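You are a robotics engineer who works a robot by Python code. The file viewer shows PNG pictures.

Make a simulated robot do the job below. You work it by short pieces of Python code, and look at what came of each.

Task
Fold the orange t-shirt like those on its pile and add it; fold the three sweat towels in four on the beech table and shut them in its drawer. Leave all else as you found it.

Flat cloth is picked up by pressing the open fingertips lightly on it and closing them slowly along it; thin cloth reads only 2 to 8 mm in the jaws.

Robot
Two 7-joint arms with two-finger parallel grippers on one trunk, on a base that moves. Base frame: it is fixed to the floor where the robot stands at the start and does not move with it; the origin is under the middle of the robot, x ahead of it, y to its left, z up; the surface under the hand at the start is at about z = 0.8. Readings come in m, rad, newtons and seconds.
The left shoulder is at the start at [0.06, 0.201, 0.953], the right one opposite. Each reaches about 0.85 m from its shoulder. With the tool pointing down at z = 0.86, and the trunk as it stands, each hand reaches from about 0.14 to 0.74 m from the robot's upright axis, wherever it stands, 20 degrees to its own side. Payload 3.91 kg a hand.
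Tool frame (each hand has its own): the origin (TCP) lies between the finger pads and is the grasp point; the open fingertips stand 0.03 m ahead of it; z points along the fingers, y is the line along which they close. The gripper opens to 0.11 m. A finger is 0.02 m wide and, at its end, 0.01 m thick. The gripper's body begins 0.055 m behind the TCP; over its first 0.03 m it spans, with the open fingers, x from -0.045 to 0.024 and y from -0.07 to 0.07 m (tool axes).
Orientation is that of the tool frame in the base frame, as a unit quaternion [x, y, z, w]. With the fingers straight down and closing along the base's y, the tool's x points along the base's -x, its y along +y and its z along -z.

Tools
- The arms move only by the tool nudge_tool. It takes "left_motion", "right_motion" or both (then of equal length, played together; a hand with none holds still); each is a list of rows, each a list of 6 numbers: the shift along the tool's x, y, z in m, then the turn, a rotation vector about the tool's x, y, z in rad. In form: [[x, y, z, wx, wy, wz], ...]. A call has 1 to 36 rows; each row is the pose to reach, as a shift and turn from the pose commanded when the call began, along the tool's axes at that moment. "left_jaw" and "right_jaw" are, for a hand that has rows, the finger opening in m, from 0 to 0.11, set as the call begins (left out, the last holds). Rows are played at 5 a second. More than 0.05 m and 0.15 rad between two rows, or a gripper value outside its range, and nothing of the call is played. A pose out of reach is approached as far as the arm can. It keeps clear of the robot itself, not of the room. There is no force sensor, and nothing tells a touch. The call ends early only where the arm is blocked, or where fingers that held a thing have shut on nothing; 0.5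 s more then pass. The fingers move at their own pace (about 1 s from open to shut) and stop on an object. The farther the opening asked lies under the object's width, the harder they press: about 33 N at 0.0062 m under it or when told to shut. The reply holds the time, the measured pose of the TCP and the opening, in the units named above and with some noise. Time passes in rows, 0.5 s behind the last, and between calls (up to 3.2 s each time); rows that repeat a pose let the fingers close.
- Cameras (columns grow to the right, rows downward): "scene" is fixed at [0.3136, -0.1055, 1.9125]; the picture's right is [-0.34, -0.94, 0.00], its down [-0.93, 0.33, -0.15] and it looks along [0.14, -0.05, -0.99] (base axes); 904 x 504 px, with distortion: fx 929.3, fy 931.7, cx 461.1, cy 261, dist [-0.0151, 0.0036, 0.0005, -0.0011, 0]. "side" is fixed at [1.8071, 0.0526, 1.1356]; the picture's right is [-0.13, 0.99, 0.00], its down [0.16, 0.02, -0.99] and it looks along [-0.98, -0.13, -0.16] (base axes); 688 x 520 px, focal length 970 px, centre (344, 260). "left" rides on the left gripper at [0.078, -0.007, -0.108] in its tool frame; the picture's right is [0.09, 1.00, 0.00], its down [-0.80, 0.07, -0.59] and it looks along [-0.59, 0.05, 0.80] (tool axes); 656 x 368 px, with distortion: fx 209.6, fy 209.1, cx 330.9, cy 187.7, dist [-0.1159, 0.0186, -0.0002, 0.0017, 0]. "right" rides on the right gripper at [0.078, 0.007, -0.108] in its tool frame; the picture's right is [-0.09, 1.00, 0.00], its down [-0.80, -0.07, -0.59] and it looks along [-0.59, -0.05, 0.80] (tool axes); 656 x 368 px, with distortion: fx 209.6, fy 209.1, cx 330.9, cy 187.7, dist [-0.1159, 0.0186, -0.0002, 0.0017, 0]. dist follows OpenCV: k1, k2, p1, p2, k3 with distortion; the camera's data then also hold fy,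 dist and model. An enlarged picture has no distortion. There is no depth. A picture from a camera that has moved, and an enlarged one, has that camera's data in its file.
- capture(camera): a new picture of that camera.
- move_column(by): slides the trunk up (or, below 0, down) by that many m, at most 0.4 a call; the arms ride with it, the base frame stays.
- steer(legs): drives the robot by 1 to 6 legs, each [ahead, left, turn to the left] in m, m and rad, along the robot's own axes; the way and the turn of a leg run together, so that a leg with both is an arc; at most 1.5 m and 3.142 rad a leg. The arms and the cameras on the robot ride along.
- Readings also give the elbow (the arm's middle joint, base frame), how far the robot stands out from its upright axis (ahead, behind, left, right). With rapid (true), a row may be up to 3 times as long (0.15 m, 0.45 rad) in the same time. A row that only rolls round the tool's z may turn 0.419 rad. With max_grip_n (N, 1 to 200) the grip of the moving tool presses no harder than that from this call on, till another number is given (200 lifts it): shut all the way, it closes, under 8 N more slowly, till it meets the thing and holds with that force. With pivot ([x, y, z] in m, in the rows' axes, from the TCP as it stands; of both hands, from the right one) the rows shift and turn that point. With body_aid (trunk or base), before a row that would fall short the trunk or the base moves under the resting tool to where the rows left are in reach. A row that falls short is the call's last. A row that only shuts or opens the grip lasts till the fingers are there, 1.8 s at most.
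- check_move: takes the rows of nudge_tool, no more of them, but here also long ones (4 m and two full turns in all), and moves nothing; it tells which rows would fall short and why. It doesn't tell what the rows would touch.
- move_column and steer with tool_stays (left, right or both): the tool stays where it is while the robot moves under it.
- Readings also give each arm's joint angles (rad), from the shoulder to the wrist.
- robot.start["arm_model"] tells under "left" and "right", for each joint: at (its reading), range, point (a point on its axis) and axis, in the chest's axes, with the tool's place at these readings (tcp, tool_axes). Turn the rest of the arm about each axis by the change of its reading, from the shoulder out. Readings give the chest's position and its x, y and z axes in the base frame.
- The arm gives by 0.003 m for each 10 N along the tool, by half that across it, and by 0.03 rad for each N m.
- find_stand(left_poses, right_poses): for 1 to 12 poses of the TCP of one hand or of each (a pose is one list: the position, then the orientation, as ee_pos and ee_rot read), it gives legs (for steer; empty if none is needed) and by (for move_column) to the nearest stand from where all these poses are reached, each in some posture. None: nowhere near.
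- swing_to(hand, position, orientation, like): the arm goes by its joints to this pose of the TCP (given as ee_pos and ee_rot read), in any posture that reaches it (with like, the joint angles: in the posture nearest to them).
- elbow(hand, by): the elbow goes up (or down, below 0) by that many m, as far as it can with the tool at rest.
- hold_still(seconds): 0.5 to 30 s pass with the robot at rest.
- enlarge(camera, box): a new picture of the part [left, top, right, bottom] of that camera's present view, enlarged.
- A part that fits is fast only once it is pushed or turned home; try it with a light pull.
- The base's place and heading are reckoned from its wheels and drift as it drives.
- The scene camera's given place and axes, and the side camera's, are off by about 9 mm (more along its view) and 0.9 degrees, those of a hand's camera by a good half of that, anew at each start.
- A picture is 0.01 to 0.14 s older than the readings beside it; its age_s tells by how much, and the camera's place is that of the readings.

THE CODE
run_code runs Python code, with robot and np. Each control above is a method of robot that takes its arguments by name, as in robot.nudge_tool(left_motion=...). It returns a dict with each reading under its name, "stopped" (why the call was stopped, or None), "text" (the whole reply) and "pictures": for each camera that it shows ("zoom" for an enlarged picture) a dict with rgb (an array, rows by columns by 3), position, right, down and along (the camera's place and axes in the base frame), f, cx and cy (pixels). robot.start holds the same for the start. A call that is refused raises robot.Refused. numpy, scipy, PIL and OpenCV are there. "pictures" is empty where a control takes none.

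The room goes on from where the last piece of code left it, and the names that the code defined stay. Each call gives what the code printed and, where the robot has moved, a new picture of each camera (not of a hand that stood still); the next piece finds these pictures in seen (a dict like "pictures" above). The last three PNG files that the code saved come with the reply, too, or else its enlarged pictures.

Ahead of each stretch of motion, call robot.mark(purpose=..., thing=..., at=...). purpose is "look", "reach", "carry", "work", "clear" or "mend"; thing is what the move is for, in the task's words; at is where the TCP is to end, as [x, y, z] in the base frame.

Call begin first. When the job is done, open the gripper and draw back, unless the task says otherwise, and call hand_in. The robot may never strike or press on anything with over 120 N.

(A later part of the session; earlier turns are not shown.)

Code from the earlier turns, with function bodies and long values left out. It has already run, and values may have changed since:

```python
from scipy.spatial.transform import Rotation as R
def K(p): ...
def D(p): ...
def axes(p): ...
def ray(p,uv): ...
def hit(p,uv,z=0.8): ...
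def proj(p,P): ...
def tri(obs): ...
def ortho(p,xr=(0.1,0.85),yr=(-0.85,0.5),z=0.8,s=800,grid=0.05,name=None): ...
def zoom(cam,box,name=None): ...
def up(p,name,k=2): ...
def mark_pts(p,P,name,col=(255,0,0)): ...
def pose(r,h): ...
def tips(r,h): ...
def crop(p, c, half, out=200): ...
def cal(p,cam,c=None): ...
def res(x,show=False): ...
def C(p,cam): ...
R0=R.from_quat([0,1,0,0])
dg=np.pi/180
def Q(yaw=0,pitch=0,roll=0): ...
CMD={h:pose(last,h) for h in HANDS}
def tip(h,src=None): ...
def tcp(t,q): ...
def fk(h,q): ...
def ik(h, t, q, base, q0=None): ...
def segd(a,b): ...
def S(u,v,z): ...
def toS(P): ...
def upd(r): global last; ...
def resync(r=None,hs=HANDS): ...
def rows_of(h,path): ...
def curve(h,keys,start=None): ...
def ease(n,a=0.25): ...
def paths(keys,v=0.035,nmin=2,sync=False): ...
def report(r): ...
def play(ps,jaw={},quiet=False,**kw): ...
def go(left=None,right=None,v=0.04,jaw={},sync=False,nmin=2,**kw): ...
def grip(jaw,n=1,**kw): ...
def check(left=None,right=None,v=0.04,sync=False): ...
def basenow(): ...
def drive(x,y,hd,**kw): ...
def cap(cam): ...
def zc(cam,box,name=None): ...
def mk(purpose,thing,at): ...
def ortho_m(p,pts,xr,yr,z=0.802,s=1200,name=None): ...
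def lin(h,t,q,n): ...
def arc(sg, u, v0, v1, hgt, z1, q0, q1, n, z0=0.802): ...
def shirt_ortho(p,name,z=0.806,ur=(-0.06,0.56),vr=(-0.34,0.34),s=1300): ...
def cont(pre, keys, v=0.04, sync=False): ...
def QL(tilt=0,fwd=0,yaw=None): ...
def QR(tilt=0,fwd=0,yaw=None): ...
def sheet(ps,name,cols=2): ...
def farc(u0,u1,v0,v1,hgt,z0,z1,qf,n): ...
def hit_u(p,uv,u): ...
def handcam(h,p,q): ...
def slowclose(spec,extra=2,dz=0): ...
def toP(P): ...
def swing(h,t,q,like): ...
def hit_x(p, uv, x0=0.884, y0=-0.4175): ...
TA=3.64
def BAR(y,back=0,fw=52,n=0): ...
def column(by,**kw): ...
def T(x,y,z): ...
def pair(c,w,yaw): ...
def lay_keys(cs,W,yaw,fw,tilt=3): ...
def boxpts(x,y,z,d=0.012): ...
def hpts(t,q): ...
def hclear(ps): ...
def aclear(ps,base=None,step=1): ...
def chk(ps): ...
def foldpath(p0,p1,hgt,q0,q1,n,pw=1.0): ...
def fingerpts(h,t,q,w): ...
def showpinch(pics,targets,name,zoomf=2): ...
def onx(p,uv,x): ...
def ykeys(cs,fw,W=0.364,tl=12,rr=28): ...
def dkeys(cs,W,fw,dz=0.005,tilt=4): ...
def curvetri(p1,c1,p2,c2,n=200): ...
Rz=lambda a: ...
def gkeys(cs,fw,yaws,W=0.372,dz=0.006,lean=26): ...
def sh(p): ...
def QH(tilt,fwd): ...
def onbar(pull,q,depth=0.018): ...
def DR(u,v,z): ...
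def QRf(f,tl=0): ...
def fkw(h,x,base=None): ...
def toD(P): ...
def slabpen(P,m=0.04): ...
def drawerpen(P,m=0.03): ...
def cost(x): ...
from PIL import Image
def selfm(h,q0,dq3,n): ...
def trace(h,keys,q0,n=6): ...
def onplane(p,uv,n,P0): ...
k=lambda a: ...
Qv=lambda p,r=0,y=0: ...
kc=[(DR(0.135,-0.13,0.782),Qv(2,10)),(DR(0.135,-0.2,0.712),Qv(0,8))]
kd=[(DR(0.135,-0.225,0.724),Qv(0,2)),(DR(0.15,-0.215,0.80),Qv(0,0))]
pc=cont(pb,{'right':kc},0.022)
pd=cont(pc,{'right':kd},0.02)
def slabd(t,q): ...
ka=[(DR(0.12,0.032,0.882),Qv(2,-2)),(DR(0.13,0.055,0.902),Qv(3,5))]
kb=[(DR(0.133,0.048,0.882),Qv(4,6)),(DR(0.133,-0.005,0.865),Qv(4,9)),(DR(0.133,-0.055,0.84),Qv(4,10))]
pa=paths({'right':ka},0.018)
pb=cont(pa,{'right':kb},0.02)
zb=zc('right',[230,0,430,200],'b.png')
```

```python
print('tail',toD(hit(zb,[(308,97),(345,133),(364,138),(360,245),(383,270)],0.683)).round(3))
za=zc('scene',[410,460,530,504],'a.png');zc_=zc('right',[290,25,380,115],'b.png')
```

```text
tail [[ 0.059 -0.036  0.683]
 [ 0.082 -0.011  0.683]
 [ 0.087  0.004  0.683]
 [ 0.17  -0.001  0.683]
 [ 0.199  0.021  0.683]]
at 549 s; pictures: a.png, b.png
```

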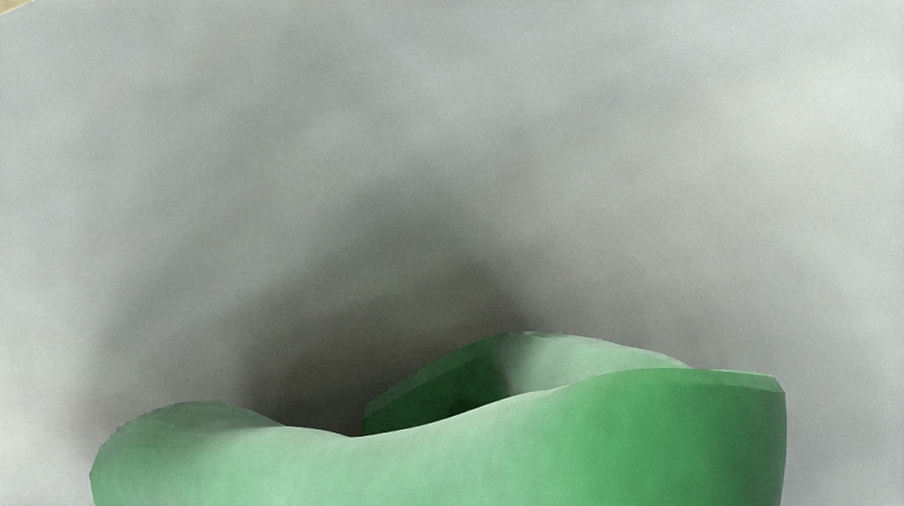

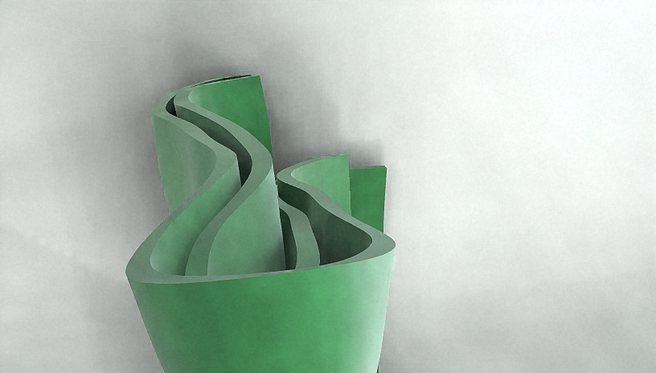

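```python
kc=[(DR(0.133,-0.135,0.782),Qv(2,10)),(DR(0.133,-0.203,0.711),Qv(0,7))]
mk('carry','sweat towels',tcp(*kc[-1]))
r=go(right=kc,v=0.024)
zb=zc('right',[200,0,560,260],'b.png')
```

```text
left tip [0.3301 0.2099 0.9597] err mm [-0.  -0.  -0.3] rot err 0.004 jaw 0.0367 q [0.737, 0.742, 0.476, 1.145, -0.37, 1.056, -0.403]
  right tip [ 0.1289 -0.2504  0.7114] err mm [ 0.2 -0.2  0.4] rot err 0.005 jaw 0.0112 q [-0.482, 1.255, -0.171, 1.948, -0.906, 0.058, 1.312]
  t 551.7 base [-0.2259, -0.2574, 0.057] chest z 1.1025 stopped None
at 552 s; pictures: scene, right, side, b.png
```

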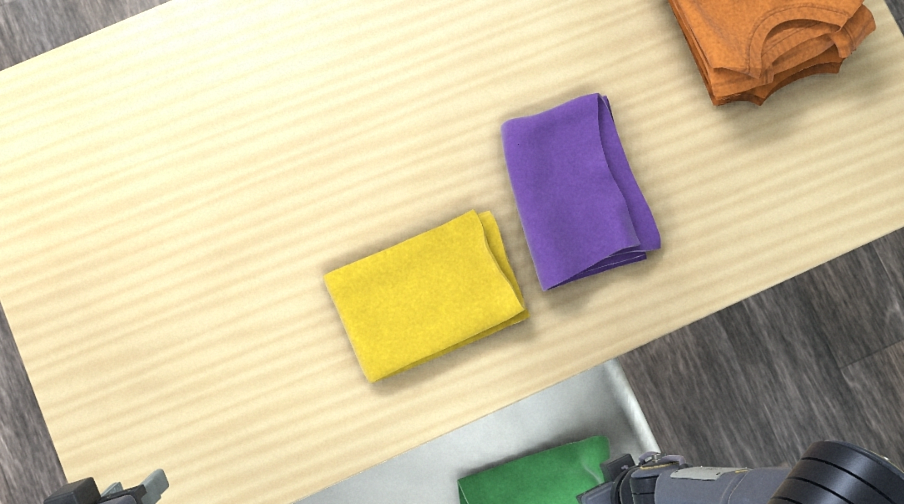

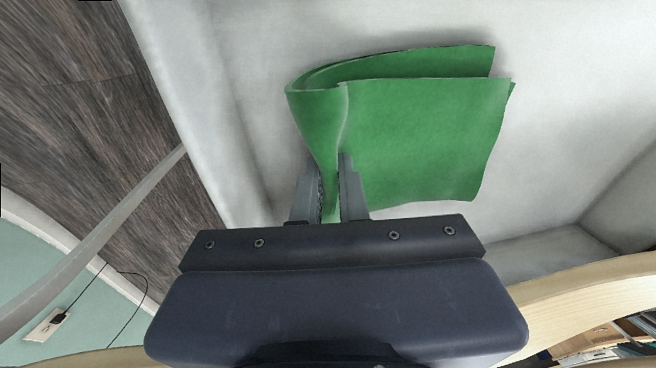

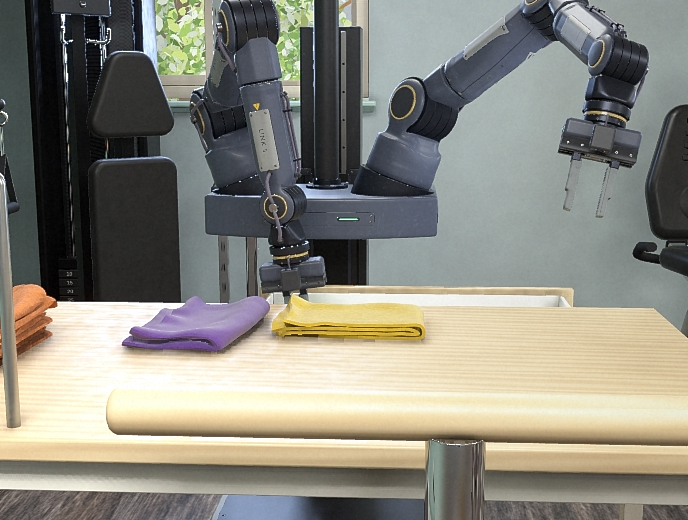

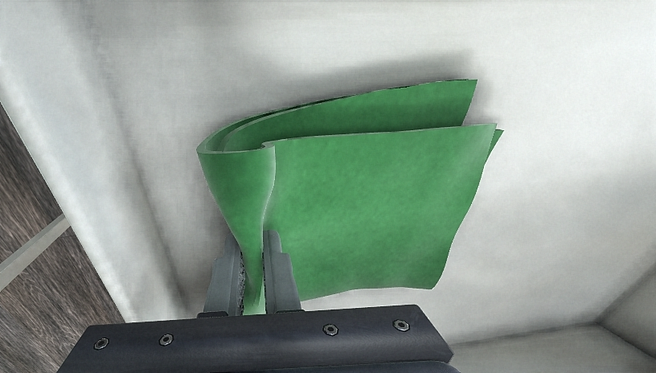

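```python
print('bottom near',toD(hit(zb,[(477,81),(330,97)],0.69)).round(3))
print('top near, far',toD(hit(zb,[(496,124),(503,131),(275,141),(433,288),(300,297)],0.70)).round(3))
za=zc('scene',[440,400,680,504],'a.png')
print(toD(hit(sh(C(seen['scene'],'scene')),[(458,480),(598,435),(608,440)],0.705)).round(3))
```

```text
bottom near [[ 0.058 -0.063  0.69 ]
 [ 0.058 -0.151  0.69 ]]
top near, far [[ 0.08  -0.05   0.7  ]
 [ 0.085 -0.043  0.7  ]
 [ 0.076 -0.185  0.7  ]
 [ 0.211 -0.042  0.7  ]
 [ 0.198 -0.167  0.7  ]]
[[ 0.223 -0.039  0.705]
 [ 0.203 -0.225  0.705]
 [ 0.192 -0.234  0.705]]
at 552 s; pictures: a.png
```

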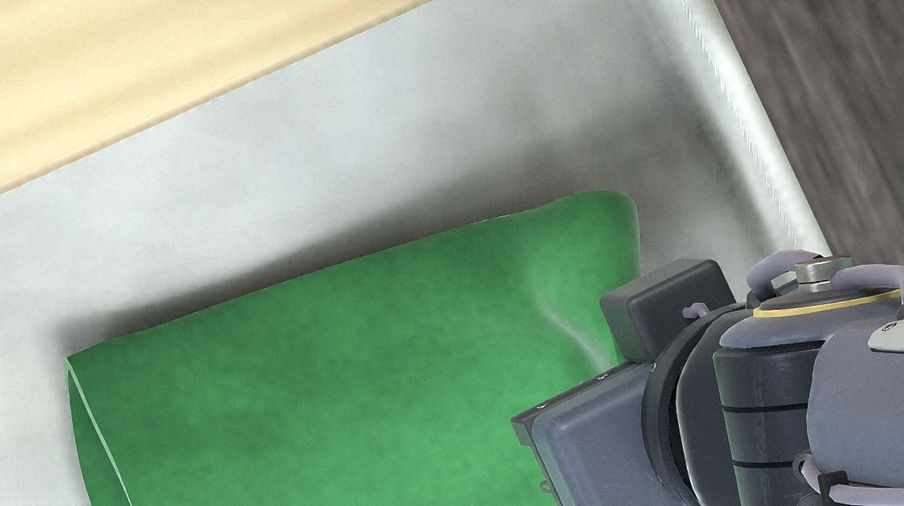

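```python
kd=[(DR(0.133,-0.212,0.712),Qv(0,5)),(DR(0.134,-0.224,0.724),Qv(0,0)),(DR(0.14,-0.224,0.76),Qv(2,-2)),(DR(0.19,-0.21,0.86),Qv(8,-4))]
p_=paths({'right':kd[:3]},0.012);p_['right']=[(tip('right'),CMD['right'][1])]*3+p_['right']
p_=cont(p_,{'right':kd[3:]},0.035)
mk('clear','sweat towels',tcp(*kd[-1]))
r=play(p_,{'right':0.032},max_grip_n=200)
zb=zc('right',[200,0,560,260],'b.png')
```

```text
left tip [0.3301 0.2099 0.9596] err mm [-0.  -0.  -0.4] rot err 0.004 jaw 0.0367 q [0.737, 0.74, 0.476, 1.143, -0.37, 1.059, -0.403]
  right tip [ 0.1858 -0.2537  0.86  ] err mm [ 0.  -0.2  0.1] rot err 0.008 jaw 0.0323 q [-0.555, 0.869, -0.038, 1.927, -0.784, 0.586, 1.21]
  t 556.0 base [-0.2259, -0.2575, 0.057] chest z 1.1013 stopped None
at 556 s; pictures: scene, right, side, b.png
```

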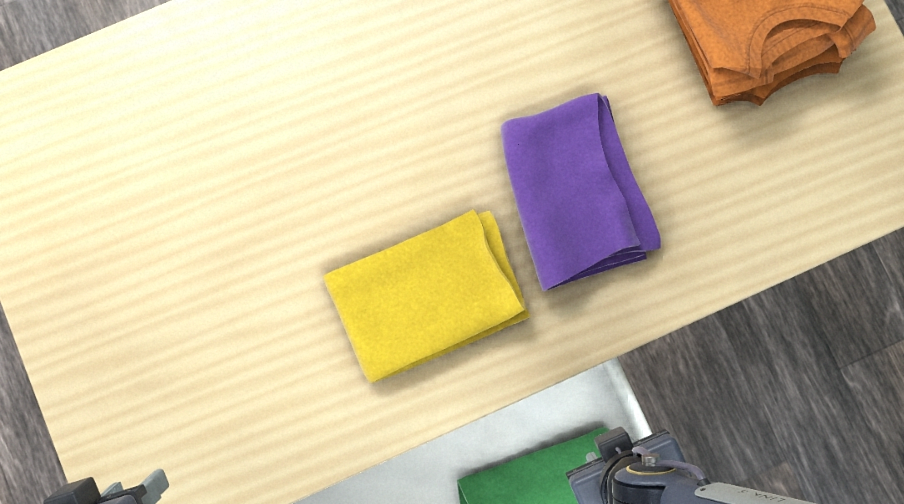

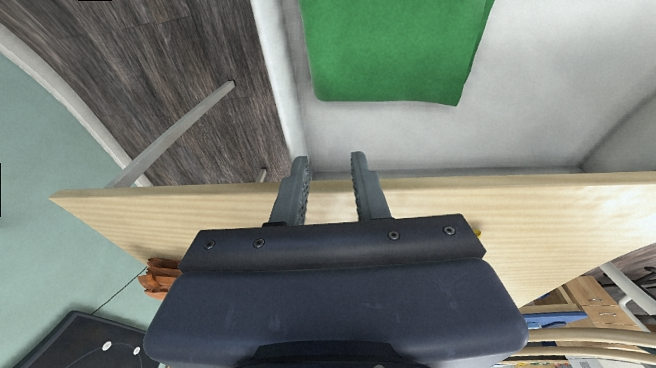

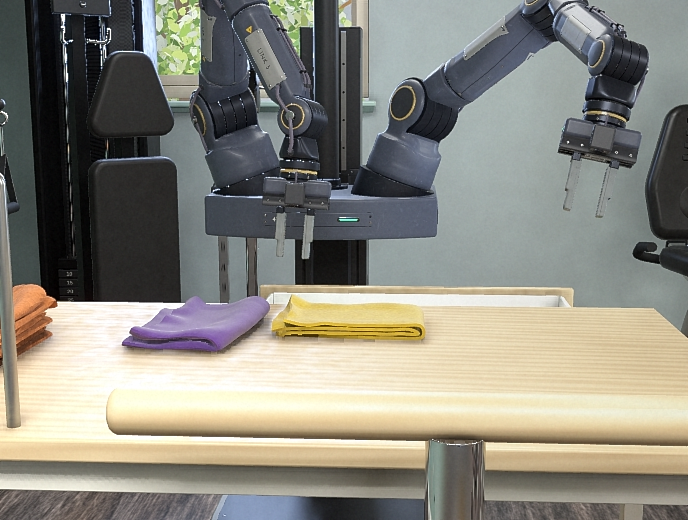

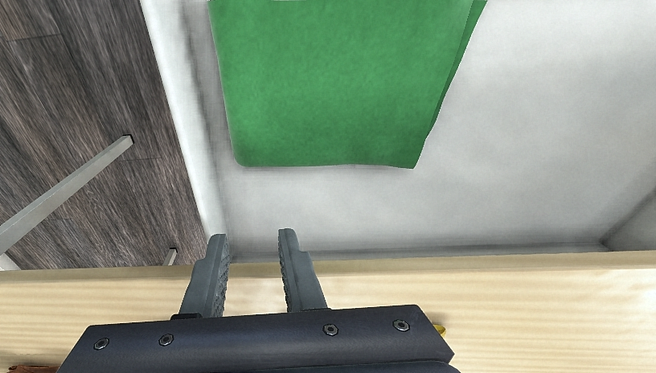

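```python
zP=zc('scene',[300,70,700,400]);ortho(sh(zP),(0.32,0.66),(-0.46,0.04),0.822,2400,0.02,'a.png')
zS=zc('side',[110,270,290,370],'b.png');zY=zc('side',[260,270,440,370],'c.png')
```

```text
at 556 s; pictures: a.png, b.png, c.png
```

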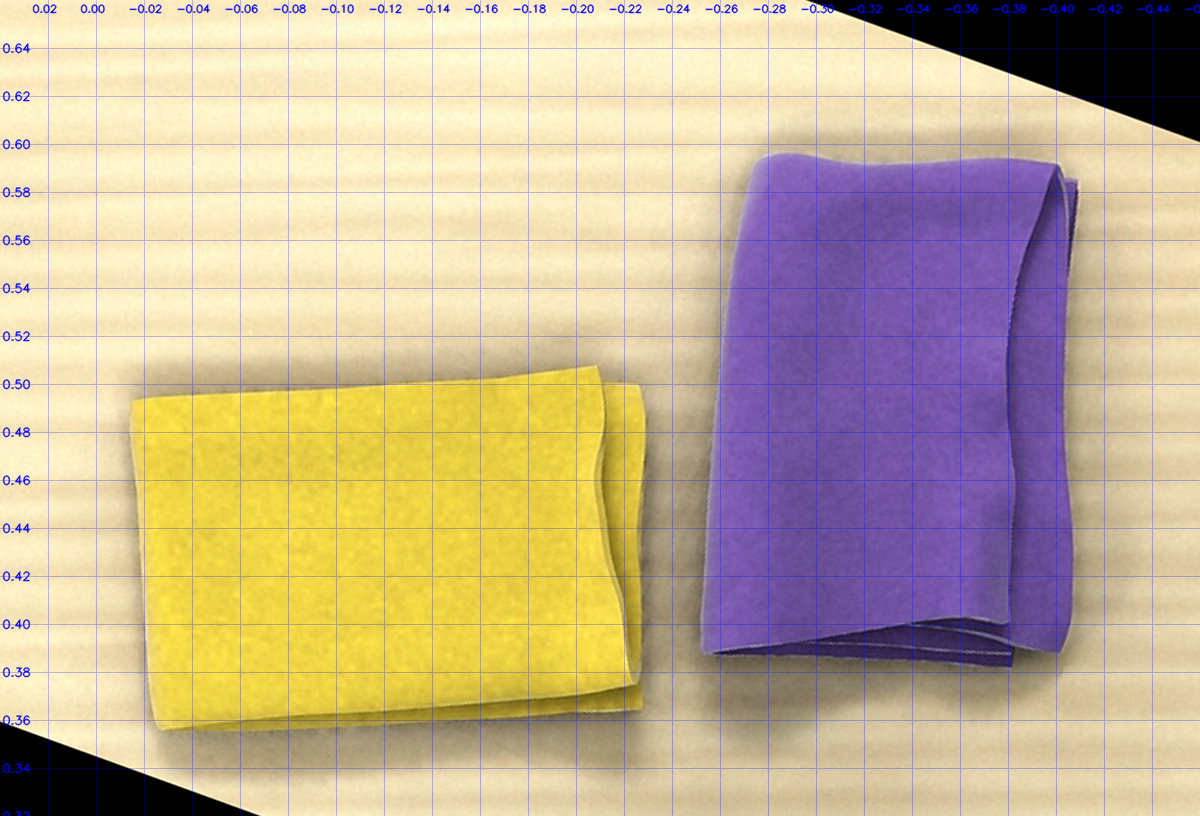

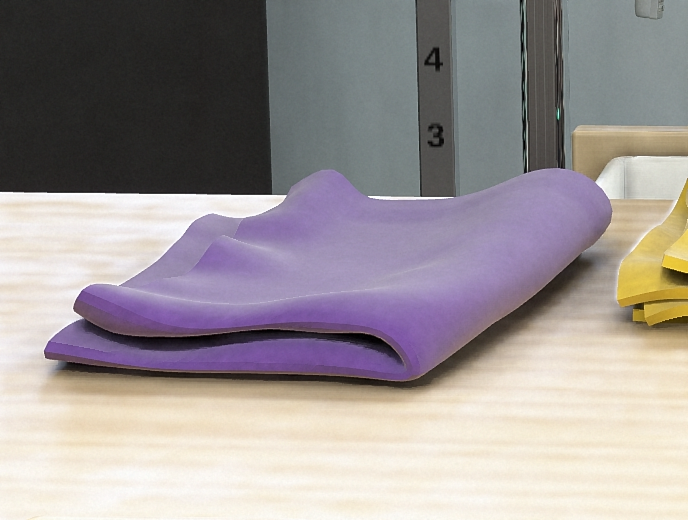

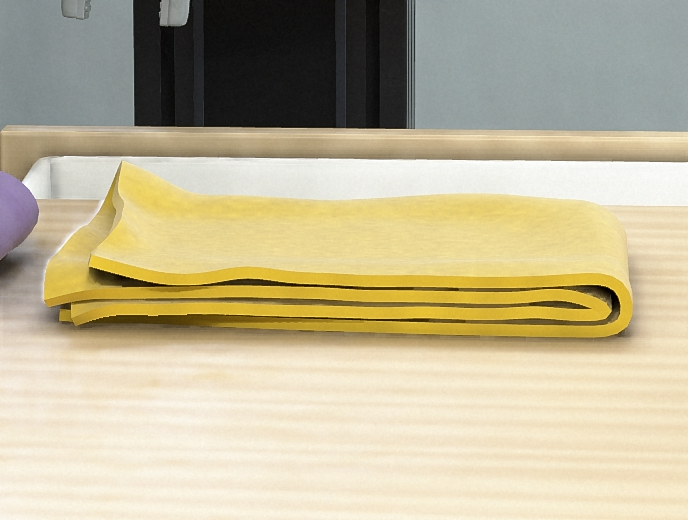

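```python
def Qp(yaw,pitch,roll): return R.from_euler('z',yaw*dg)*R.from_euler('x',roll*dg)*R.from_euler('y',-pitch*dg)*R0
inw=np.array([-np.sin(5*dg),-np.cos(5*dg),0])
tP=T(0.49,-0.259,0.8085)+inw*0.022
for p_ in (10,14,18,22):
    x,e,_=ik('right',tP,Qp(-5,p_,-12),basenow(),[-0.3,1.3,0,0.8,-0.3,0.7,1.0]);x2,e2,_=ik('right',tP+[-0.04,-0.04,0.16],Qp(-5,p_,0),basenow(),x);print(p_,np.round(x,2),round(e,4),np.round(x2,2),round(e2,4))
PP=18
kA=[(T(0.33,-0.27,0.90),Qp(-2,14,-9)),(tP+[-0.012,0.004,0.06],Qp(-5,PP,-12))]
kB=[(tP,Qp(-5,PP,-12))]
kC=[(tP+[-0.003,-0.02,0.05],Qp(-5,PP,-6)),(tP+[-0.025,-0.05,0.155],Qp(-3,PP,0)),(T(0.34,-0.2,0.985),Qp(35,PP,0)),(DR(0.235,0.08,0.97),Qp(85,PP,0)),(DR(0.225,0.125,0.88),Qp(TA+90,PP,-4)),(DR(0.22,0.125,0.815),Qp(TA+90,PP,-6))]
kD=[(DR(0.17,0.125,0.79),Qp(TA+90,PP,-8)),(DR(0.11,0.125,0.75),Qp(TA+90,PP,-4)),(DR(0.062,0.125,0.712),Qp(TA+90,PP,6))]
pa=paths({'right':kA},0.04);pb=cont(pa,{'right':kB},0.02);pc=cont(pb,{'right':kC},0.035);pd=cont(pc,{'right':kD},0.02)
print([len(p['right']) for p in (pa,pb,pc,pd)]);chk(pd);aclear(pd,step=5);print(hclear(pd).min())
print(Qp(TA+90,PP,-8).apply([0,0,1]))
```

```text
10 [-0.26  1.68 -0.13  0.2  -0.48  1.3   0.51] 0.0034 [-0.24  1.06 -0.04  0.88 -0.4   1.15  0.5 ] 0.0
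14 [-0.29  1.59 -0.17  0.4  -0.5   1.15  0.58] 0.0 [-0.27  1.01 -0.08  0.99 -0.42  1.03  0.53] 0.0
18 [-0.31  1.52 -0.2   0.57 -0.54  1.    0.66] 0.0 [-0.29  0.97 -0.1   1.08 -0.46  0.92  0.59] 0.0
22 [-0.35  1.48 -0.24  0.71 -0.58  0.88  0.74] 0.0 [-0.32  0.94 -0.14  1.17 -0.5   0.81  0.64] 0.0
[10, 14, 47, 59]
59 rows every row is in reach
[(0, np.float64(0.389), np.float64(0.0)), (5, np.float64(0.399), np.float64(0.0)), (10, np.float64(0.393), np.float64(0.0)), (15, np.float64(0.396), np.float64(0.0)), (20, np.float64(0.403), np.float64(0.0)), (25, np.float64(0.403), np.float64(0.0)), (30, np.float64(0.374), np.float64(0.0)), (35, np.float64(0.252), np.float64(0.0)), (40, np.float64(0.198), np.float64(0.0)), (45, np.float64(0.224), np.float64(0.0)), (50, np.float64(0.27), np.float64(0.0)), (55, np.float64(0.254), np.float64(0.0)), (58, np.float64(0.265), np.float64(0.0))]
{'left': array([ 0.72,  0.76,  0.47,  1.11, -0.38,  1.07, -0.4 ]), 'right': array([-0.69,  1.67,  0.42,  1.21, -0.85,  0.52, -0.07])}
0.074
[ 0.1125  0.3168 -0.9418]
at 556 s; pictures: scene, side
```

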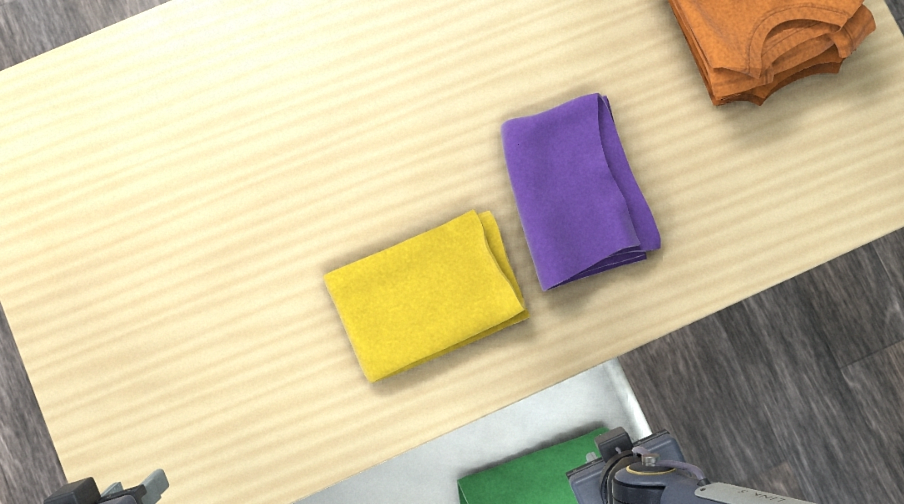

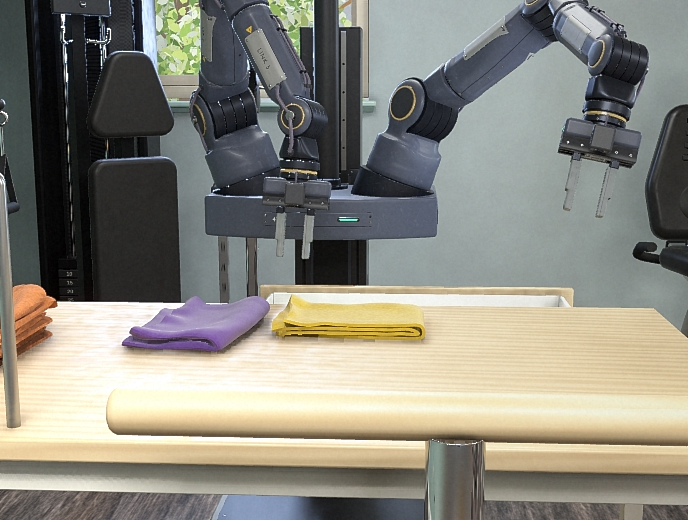

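```python
PP=16
kA=[(T(0.33,-0.27,0.895),Qp(-2,13,-9)),(tP+[-0.012,0.004,0.055],Qp(-5,PP,-12))]
mk('reach','sweat towels',tcp(tP,Qp(-5,PP,-12)))
r=go(right=kA,v=0.04,jaw={'right':0.052})
prh=cap('right');showpinch([prh,prh],[(tP,Qp(-5,PP,-12),0.052),(tP+[0,0,0.015],Qp(-5,PP,-12),0.052)],'a.png')
zb=zc('right',[200,0,460,200],'b.png');zS=zc('side',[130,230,330,370],'c.png')
```

```text
left tip [0.3299 0.2099 0.9598] err mm [-0.2 -0.  -0.2] rot err 0.004 jaw 0.0367 q [0.738, 0.738, 0.476, 1.148, -0.37, 1.056, -0.403]
  right tip [ 0.4759 -0.2769  0.8623] err mm [-0.2  0.  -1.2] rot err 0.001 jaw 0.0524 q [-0.311, 1.372, -0.028, 0.703, -0.698, 1.096, 0.71]
  t 558.6 base [-0.2259, -0.2575, 0.057] chest z 1.1018 stopped None
at 559 s; pictures: scene, right, side, a.png, b.png, c.png
```

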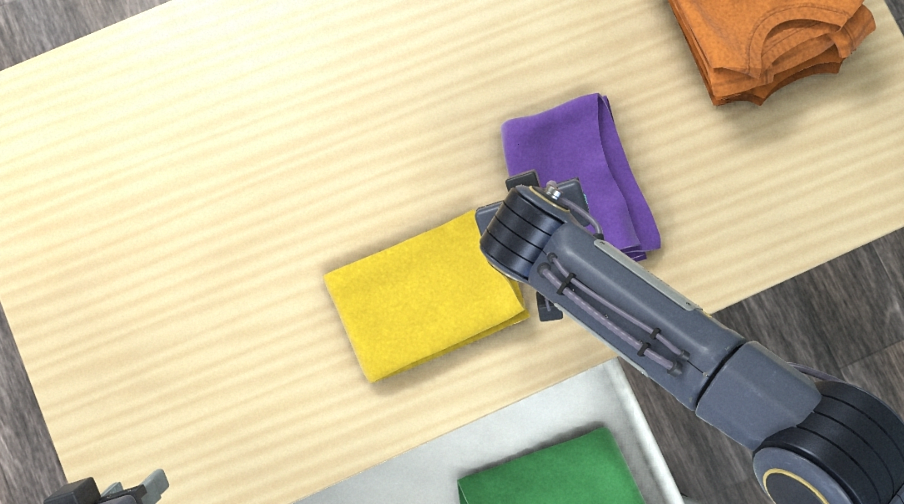

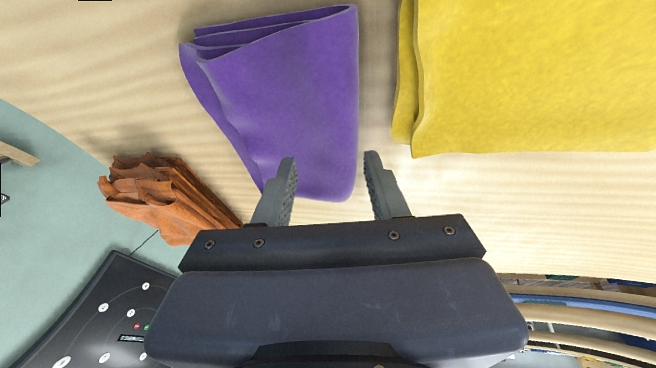

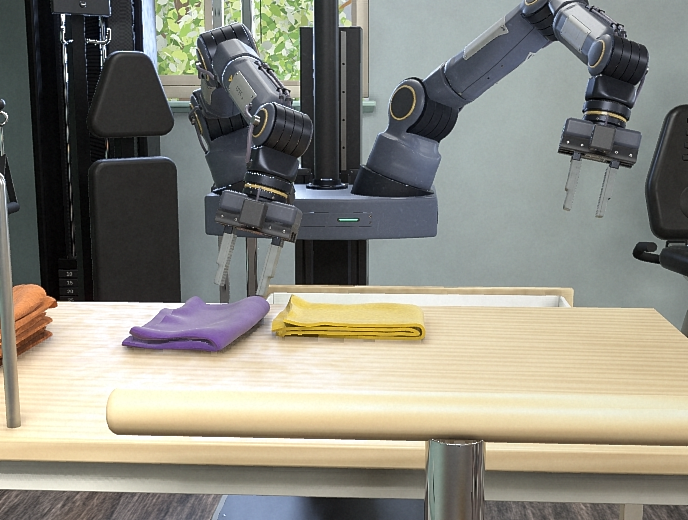

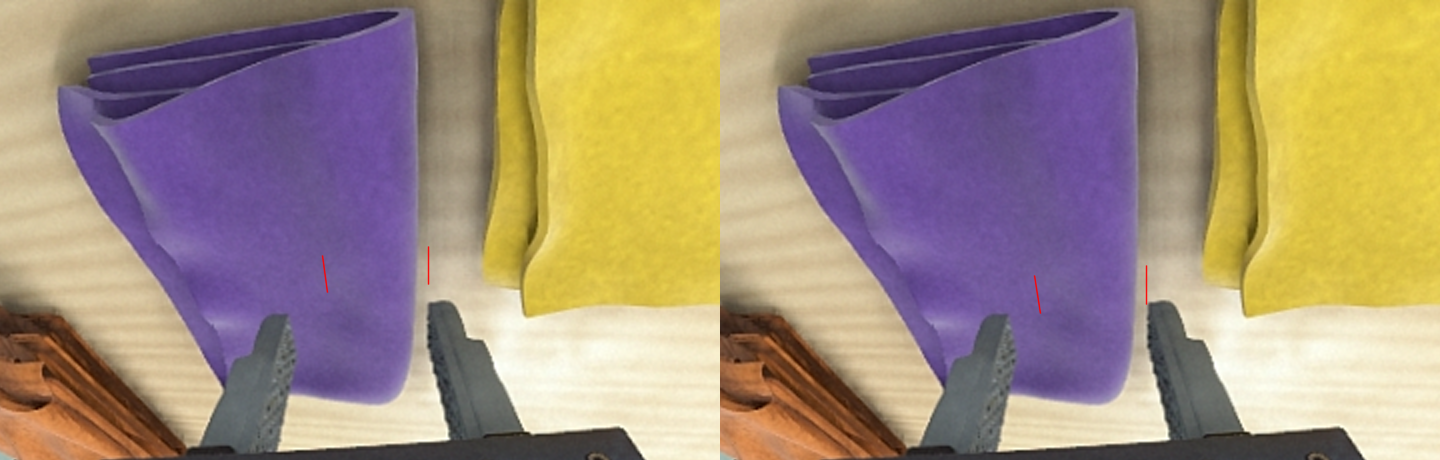

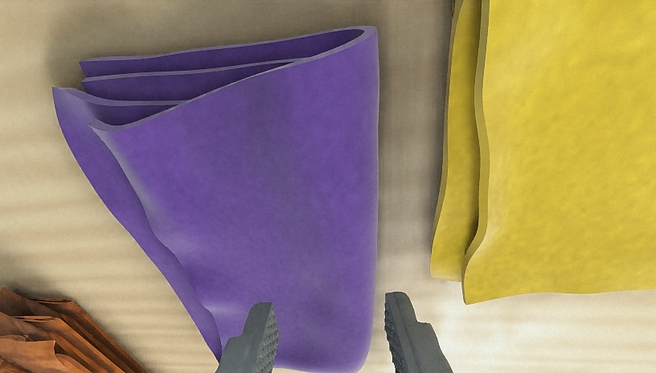

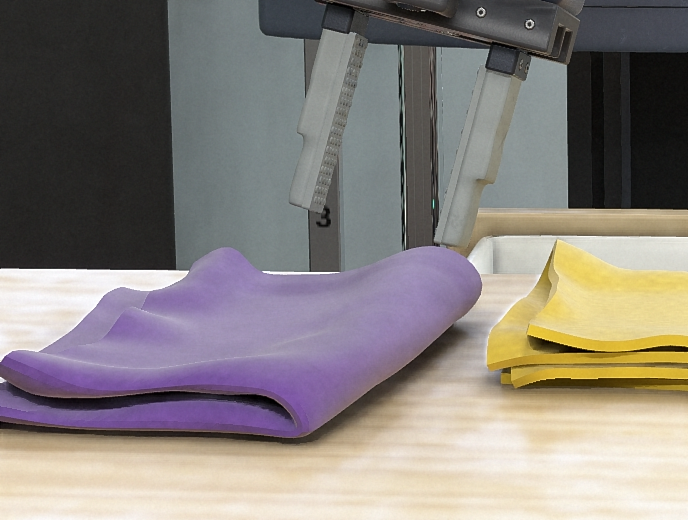

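```python
mk('reach','sweat towels',tcp(tP,Qp(-5,PP,-12)))
go(right=[(tP+[0,0,0.0003],Qp(-5,PP,-12))],v=0.02)
zS=zc('side',[130,250,310,370],'a.png')
mk('work','sweat towels',tcp(tP+inw*0.012,Qp(-5,PP,-12)))
slowclose({'right':(inw*0.012+[0,0,0.001],0.038)})
r=grip({'right':0},max_grip_n=25)
zb=zc('right',[200,30,460,230],'b.png');zS=zc('side',[130,250,310,370],'c.png')
```

```text
left tip [0.3295 0.21   0.9601] err mm [-0.6  0.1  0.1] rot err 0.004 jaw 0.0367 q [0.738, 0.738, 0.476, 1.147, -0.37, 1.056, -0.403]
  right tip [ 0.4875 -0.2803  0.8103] err mm [-0.6  0.6  1.5] rot err 0.002 jaw 0.0524 q [-0.272, 1.511, -0.037, 0.569, -0.695, 1.07, 0.684]
  t 559.7 base [-0.2259, -0.2574, 0.057] chest z 1.1019 stopped None
  left tip [0.33   0.21   0.9598] err mm [-0.1  0.1 -0.2] rot err 0.004 jaw 0.0367 q [0.737, 0.74, 0.476, 1.147, -0.37, 1.058, -0.403]
  right tip [ 0.4883 -0.2918  0.8123] err mm [1.3 1.1 2.5] rot err 0.003 jaw 0.02 q [-0.258, 1.482, -0.042, 0.613, -0.695, 1.045, 0.679]
  t 564.9 base [-0.2259, -0.2575, 0.057] chest z 1.1018 stopped None
  left tip [0.3298 0.21   0.9598] err mm [-0.3  0.1 -0.2] rot err 0.004 jaw 0.0367 q [0.737, 0.74, 0.476, 1.145, -0.37, 1.058, -0.403]
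  right tip [ 0.4889 -0.2913  0.8136] err mm [1.6 1.5 3.7] rot err 0.012 jaw 0.0134 q [-0.26, 1.475, -0.045, 0.627, -0.698, 1.031, 0.686]
  t 565.6 base [-0.2259, -0.2574, 0.057] chest z 1.1019 stopped None
at 566 s; pictures: scene, right, side, a.png, b.png, c.png
```

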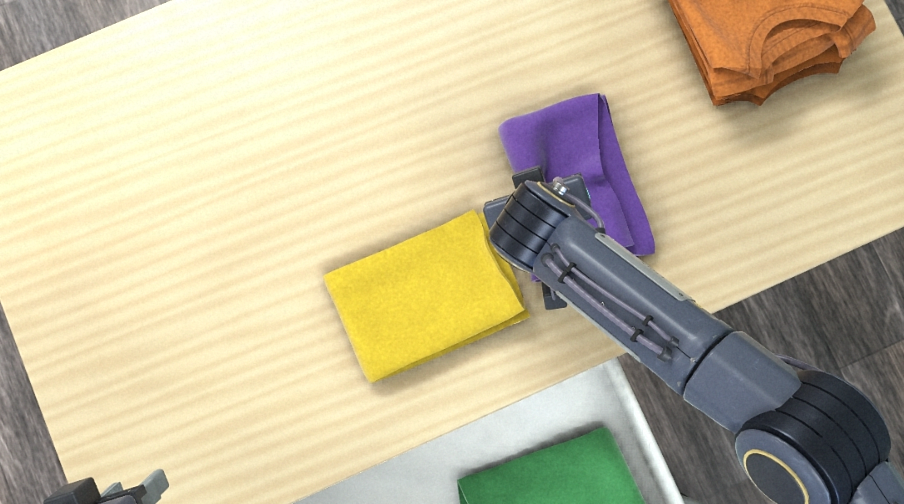

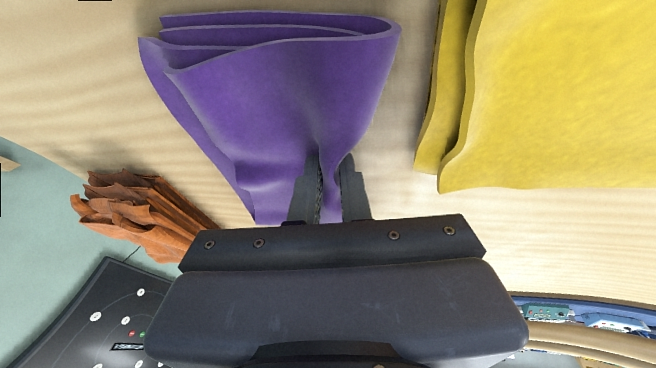

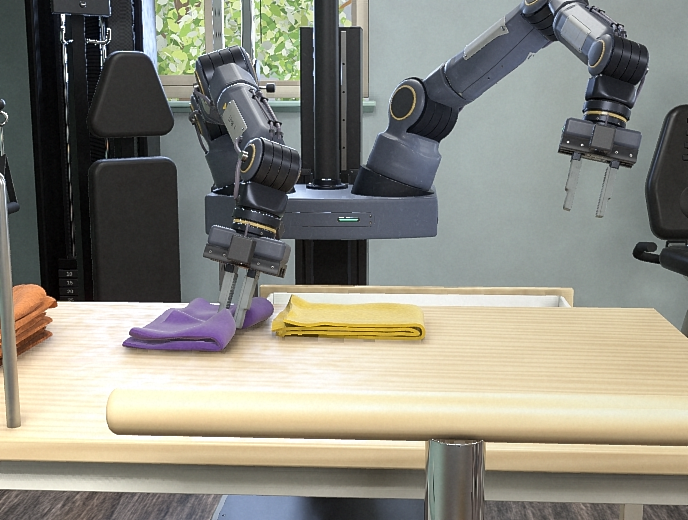

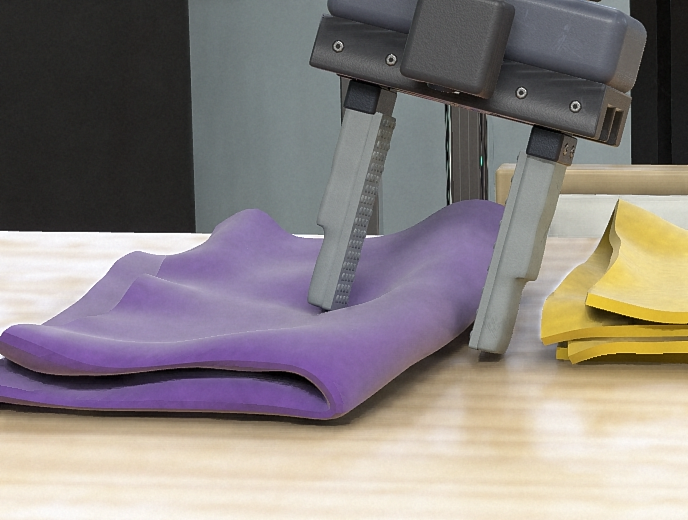

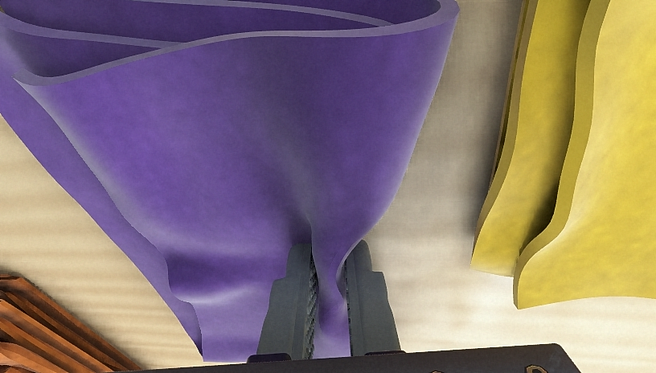

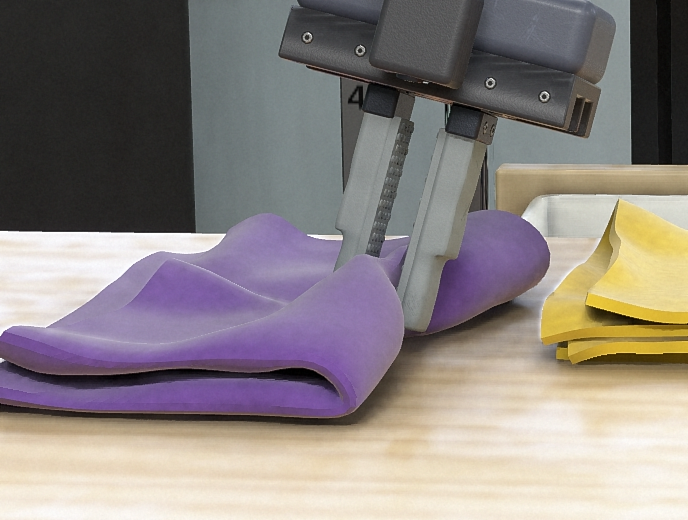

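```python
t0=tip('right')
kC=[(t0+[-0.002,-0.008,0.045],Qp(-5,PP,-7)),(t0+[-0.012,-0.03,0.11],Qp(-5,PP,-2)),(t0+[-0.04,-0.03,0.168],Qp(0,PP,0))]
mk('carry','sweat towels',tcp(DR(0.062,0.125,0.712),Qp(TA+90,PP,6)))
r=go(right=kC,v=0.028)
zb=zc('right',[200,0,460,230],'b.png');zS=zc('side',[110,150,330,370],'c.png')
```

```text
left tip [0.3304 0.2098 0.9597] err mm [ 0.3 -0.1 -0.3] rot err 0.004 jaw 0.0367 q [0.738, 0.74, 0.476, 1.145, -0.37, 1.058, -0.405]
  right tip [ 0.4469 -0.3232  0.977 ] err mm [-0.2 -0.2 -0.8] rot err 0.003 jaw 0.0092 q [-0.178, 0.944, 0.122, 1.084, -0.621, 1.002, 0.553]
  t 568.0 base [-0.2259, -0.2574, 0.057] chest z 1.1017 stopped None
at 568 s; pictures: scene, right, side, b.png, c.png
```

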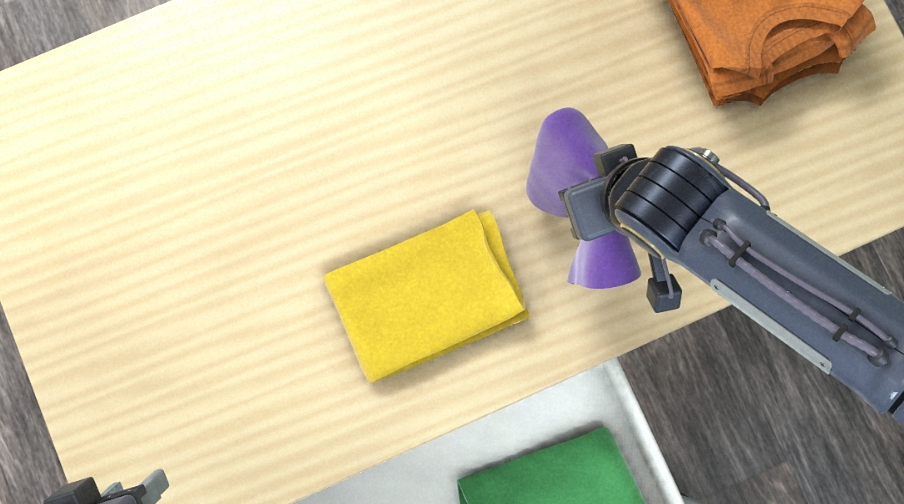

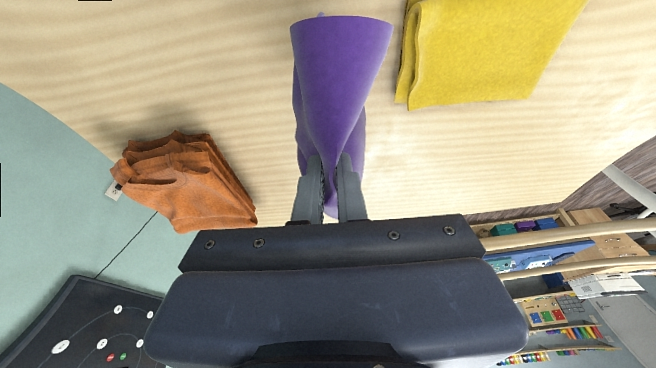

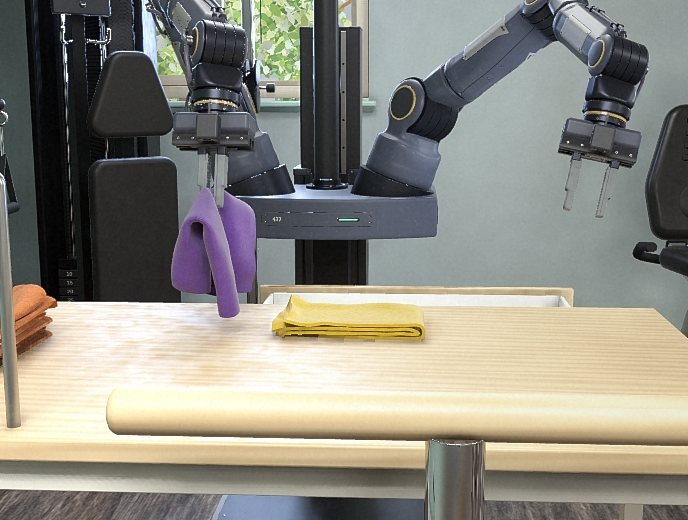

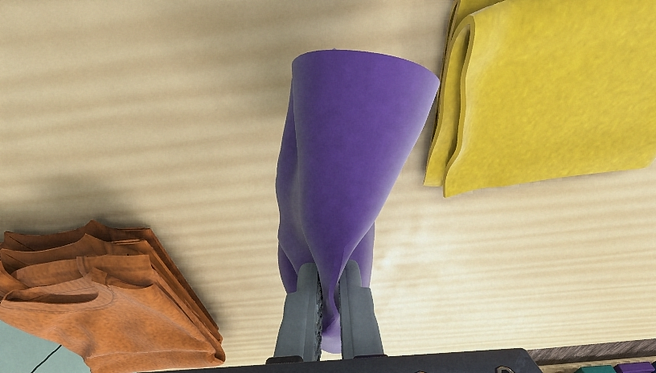

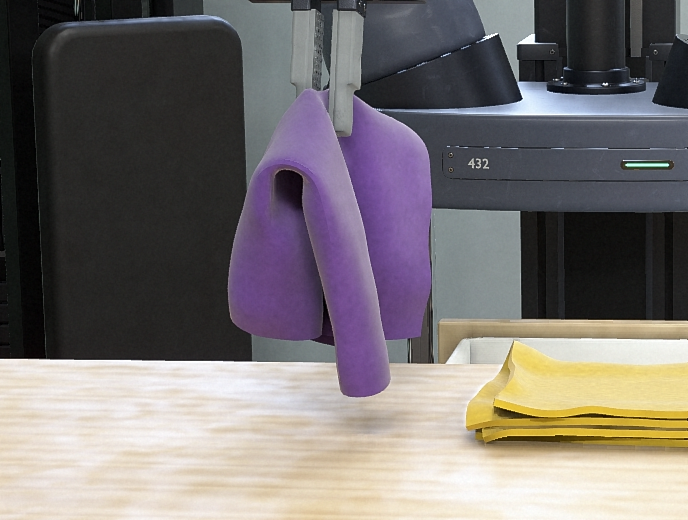

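```python
zSs=sh(zS);print('ends',onx(zSs,[(365,397),(275,340)],0.53).round(3) if 'onx' in globals() else '')
YD=TA+90
kC=[(T(0.33,-0.22,1.0),Qp(35,PP,0)),(DR(0.24,0.04,0.99),Qp(80,PP,0)),(DR(0.225,0.115,0.91),Qp(YD,PP,-2)),(DR(0.225,0.118,0.825),Qp(YD,PP,-5))]
p_=paths({'right':kC},0.035);chk(p_);print(hclear(p_).min());aclear(p_,step=4)
mk('carry','sweat towels',tcp(DR(0.055,0.118,0.712),Qp(YD,PP,6)))
r=play(p_)
zb=zc('right',[200,0,460,230],'b.png');za=zc('scene',[240,400,480,504],'a.png');zl=cap('left');Image.fromarray(zl['rgb']).save('c.png')
```

```text
ends [ 0.53  -0.281  0.833]
25 rows every row is in reach
0.074
[(0, np.float64(0.403), np.float64(0.0)), (4, np.float64(0.403), np.float64(0.0)), (8, np.float64(0.403), np.float64(0.0)), (12, np.float64(0.319), np.float64(0.0)), (16, np.float64(0.233), np.float64(0.0)), (20, np.float64(0.206), np.float64(0.0)), (24, np.float64(0.222), np.float64(0.0)), (24, np.float64(0.222), np.float64(0.0))]
{'left': array([ 0.72,  0.76,  0.47,  1.11, -0.38,  1.07, -0.4 ]), 'right': array([-0.62,  1.52,  0.47,  0.95, -0.82,  0.83, -0.36])}
  left tip [0.3301 0.21   0.9596] err mm [-0.   0.1 -0.4] rot err 0.004 jaw 0.0367 q [0.737, 0.738, 0.476, 1.147, -0.37, 1.058, -0.401]
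  right tip [0.2003 0.0761 0.825 ] err mm [ 0.3  0.1 -0. ] rot err 0.005 jaw 0.0088 q [-0.616, 1.511, 0.471, 0.976, -0.827, 0.827, -0.342]
  t 577.3 base [-0.2259, -0.2574, 0.057] chest z 1.1015 stopped None
at 578 s; pictures: scene, right, side, b.png, a.png, c.png
```

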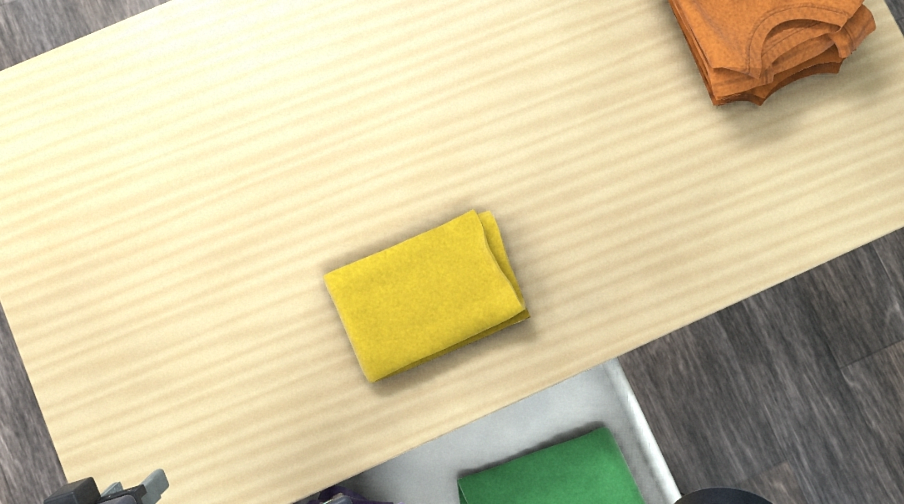

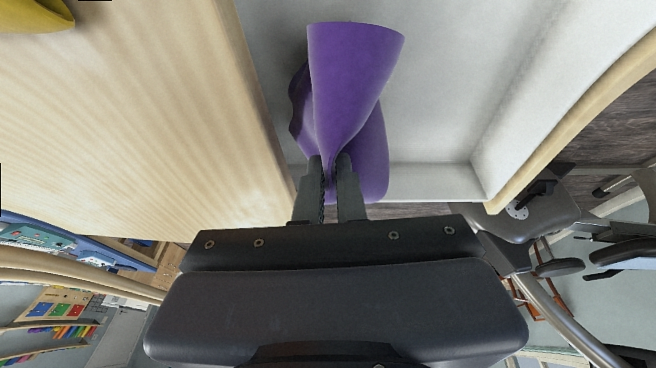

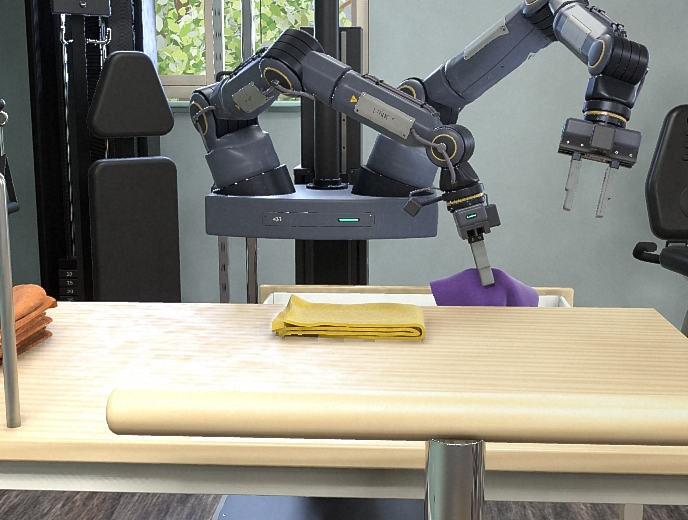

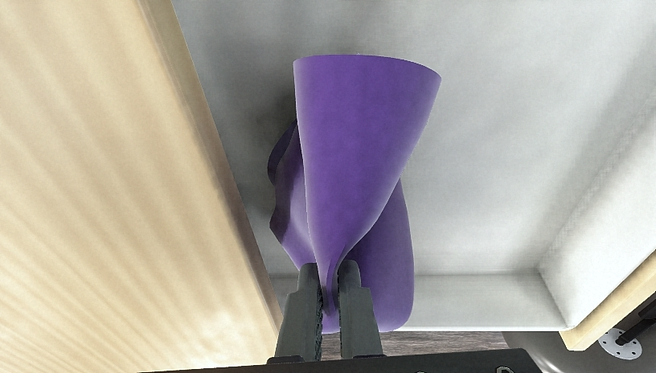

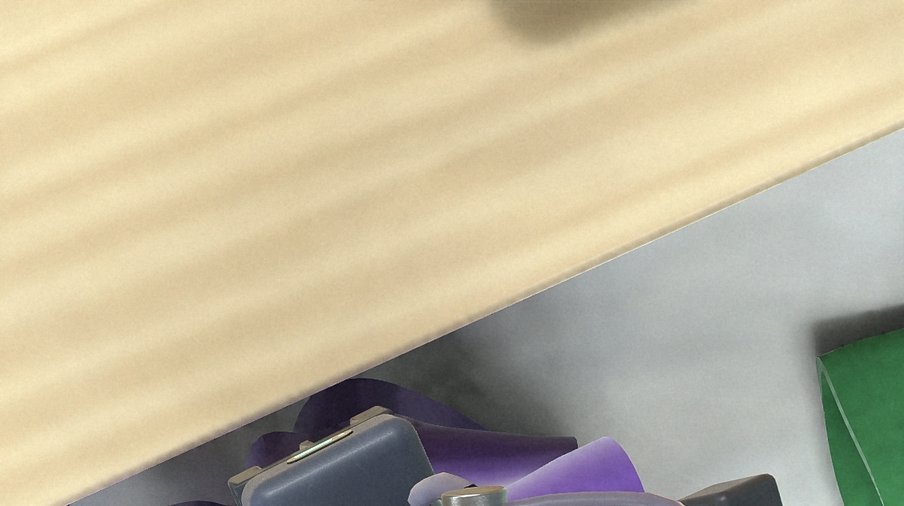

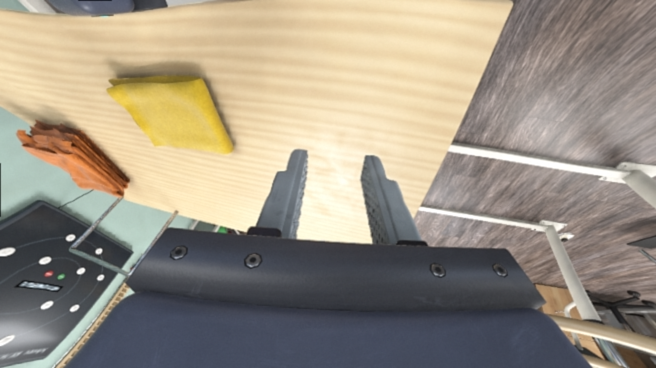

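```python
kD=[(DR(0.19,0.118,0.804),Qp(YD,PP,-9)),(DR(0.15,0.118,0.788),Qp(YD,PP,-13)),(DR(0.108,0.118,0.764),Qp(YD,PP,-14))]
p_=paths({'right':kD},0.018);chk(p_)
r=play(p_)
zb=zc('right',[180,0,460,230],'b.png');zS=zc('side',[390,220,590,330],'c.png')
```

```text
10 rows every row is in reach
  left tip [0.3301 0.2099 0.9596] err mm [-0.  -0.  -0.4] rot err 0.004 jaw 0.0367 q [0.735, 0.742, 0.476, 1.145, -0.372, 1.056, -0.401]
  right tip [0.0833 0.0679 0.7637] err mm [ 0.  -0.5 -0.3] rot err 0.006 jaw 0.0088 q [-0.965, 1.475, 0.138, 1.37, -1.063, 0.421, 0.326]
  t 581.1 base [-0.2259, -0.2575, 0.057] chest z 1.1024 stopped None
at 581 s; pictures: scene, right, side, b.png, c.png
```

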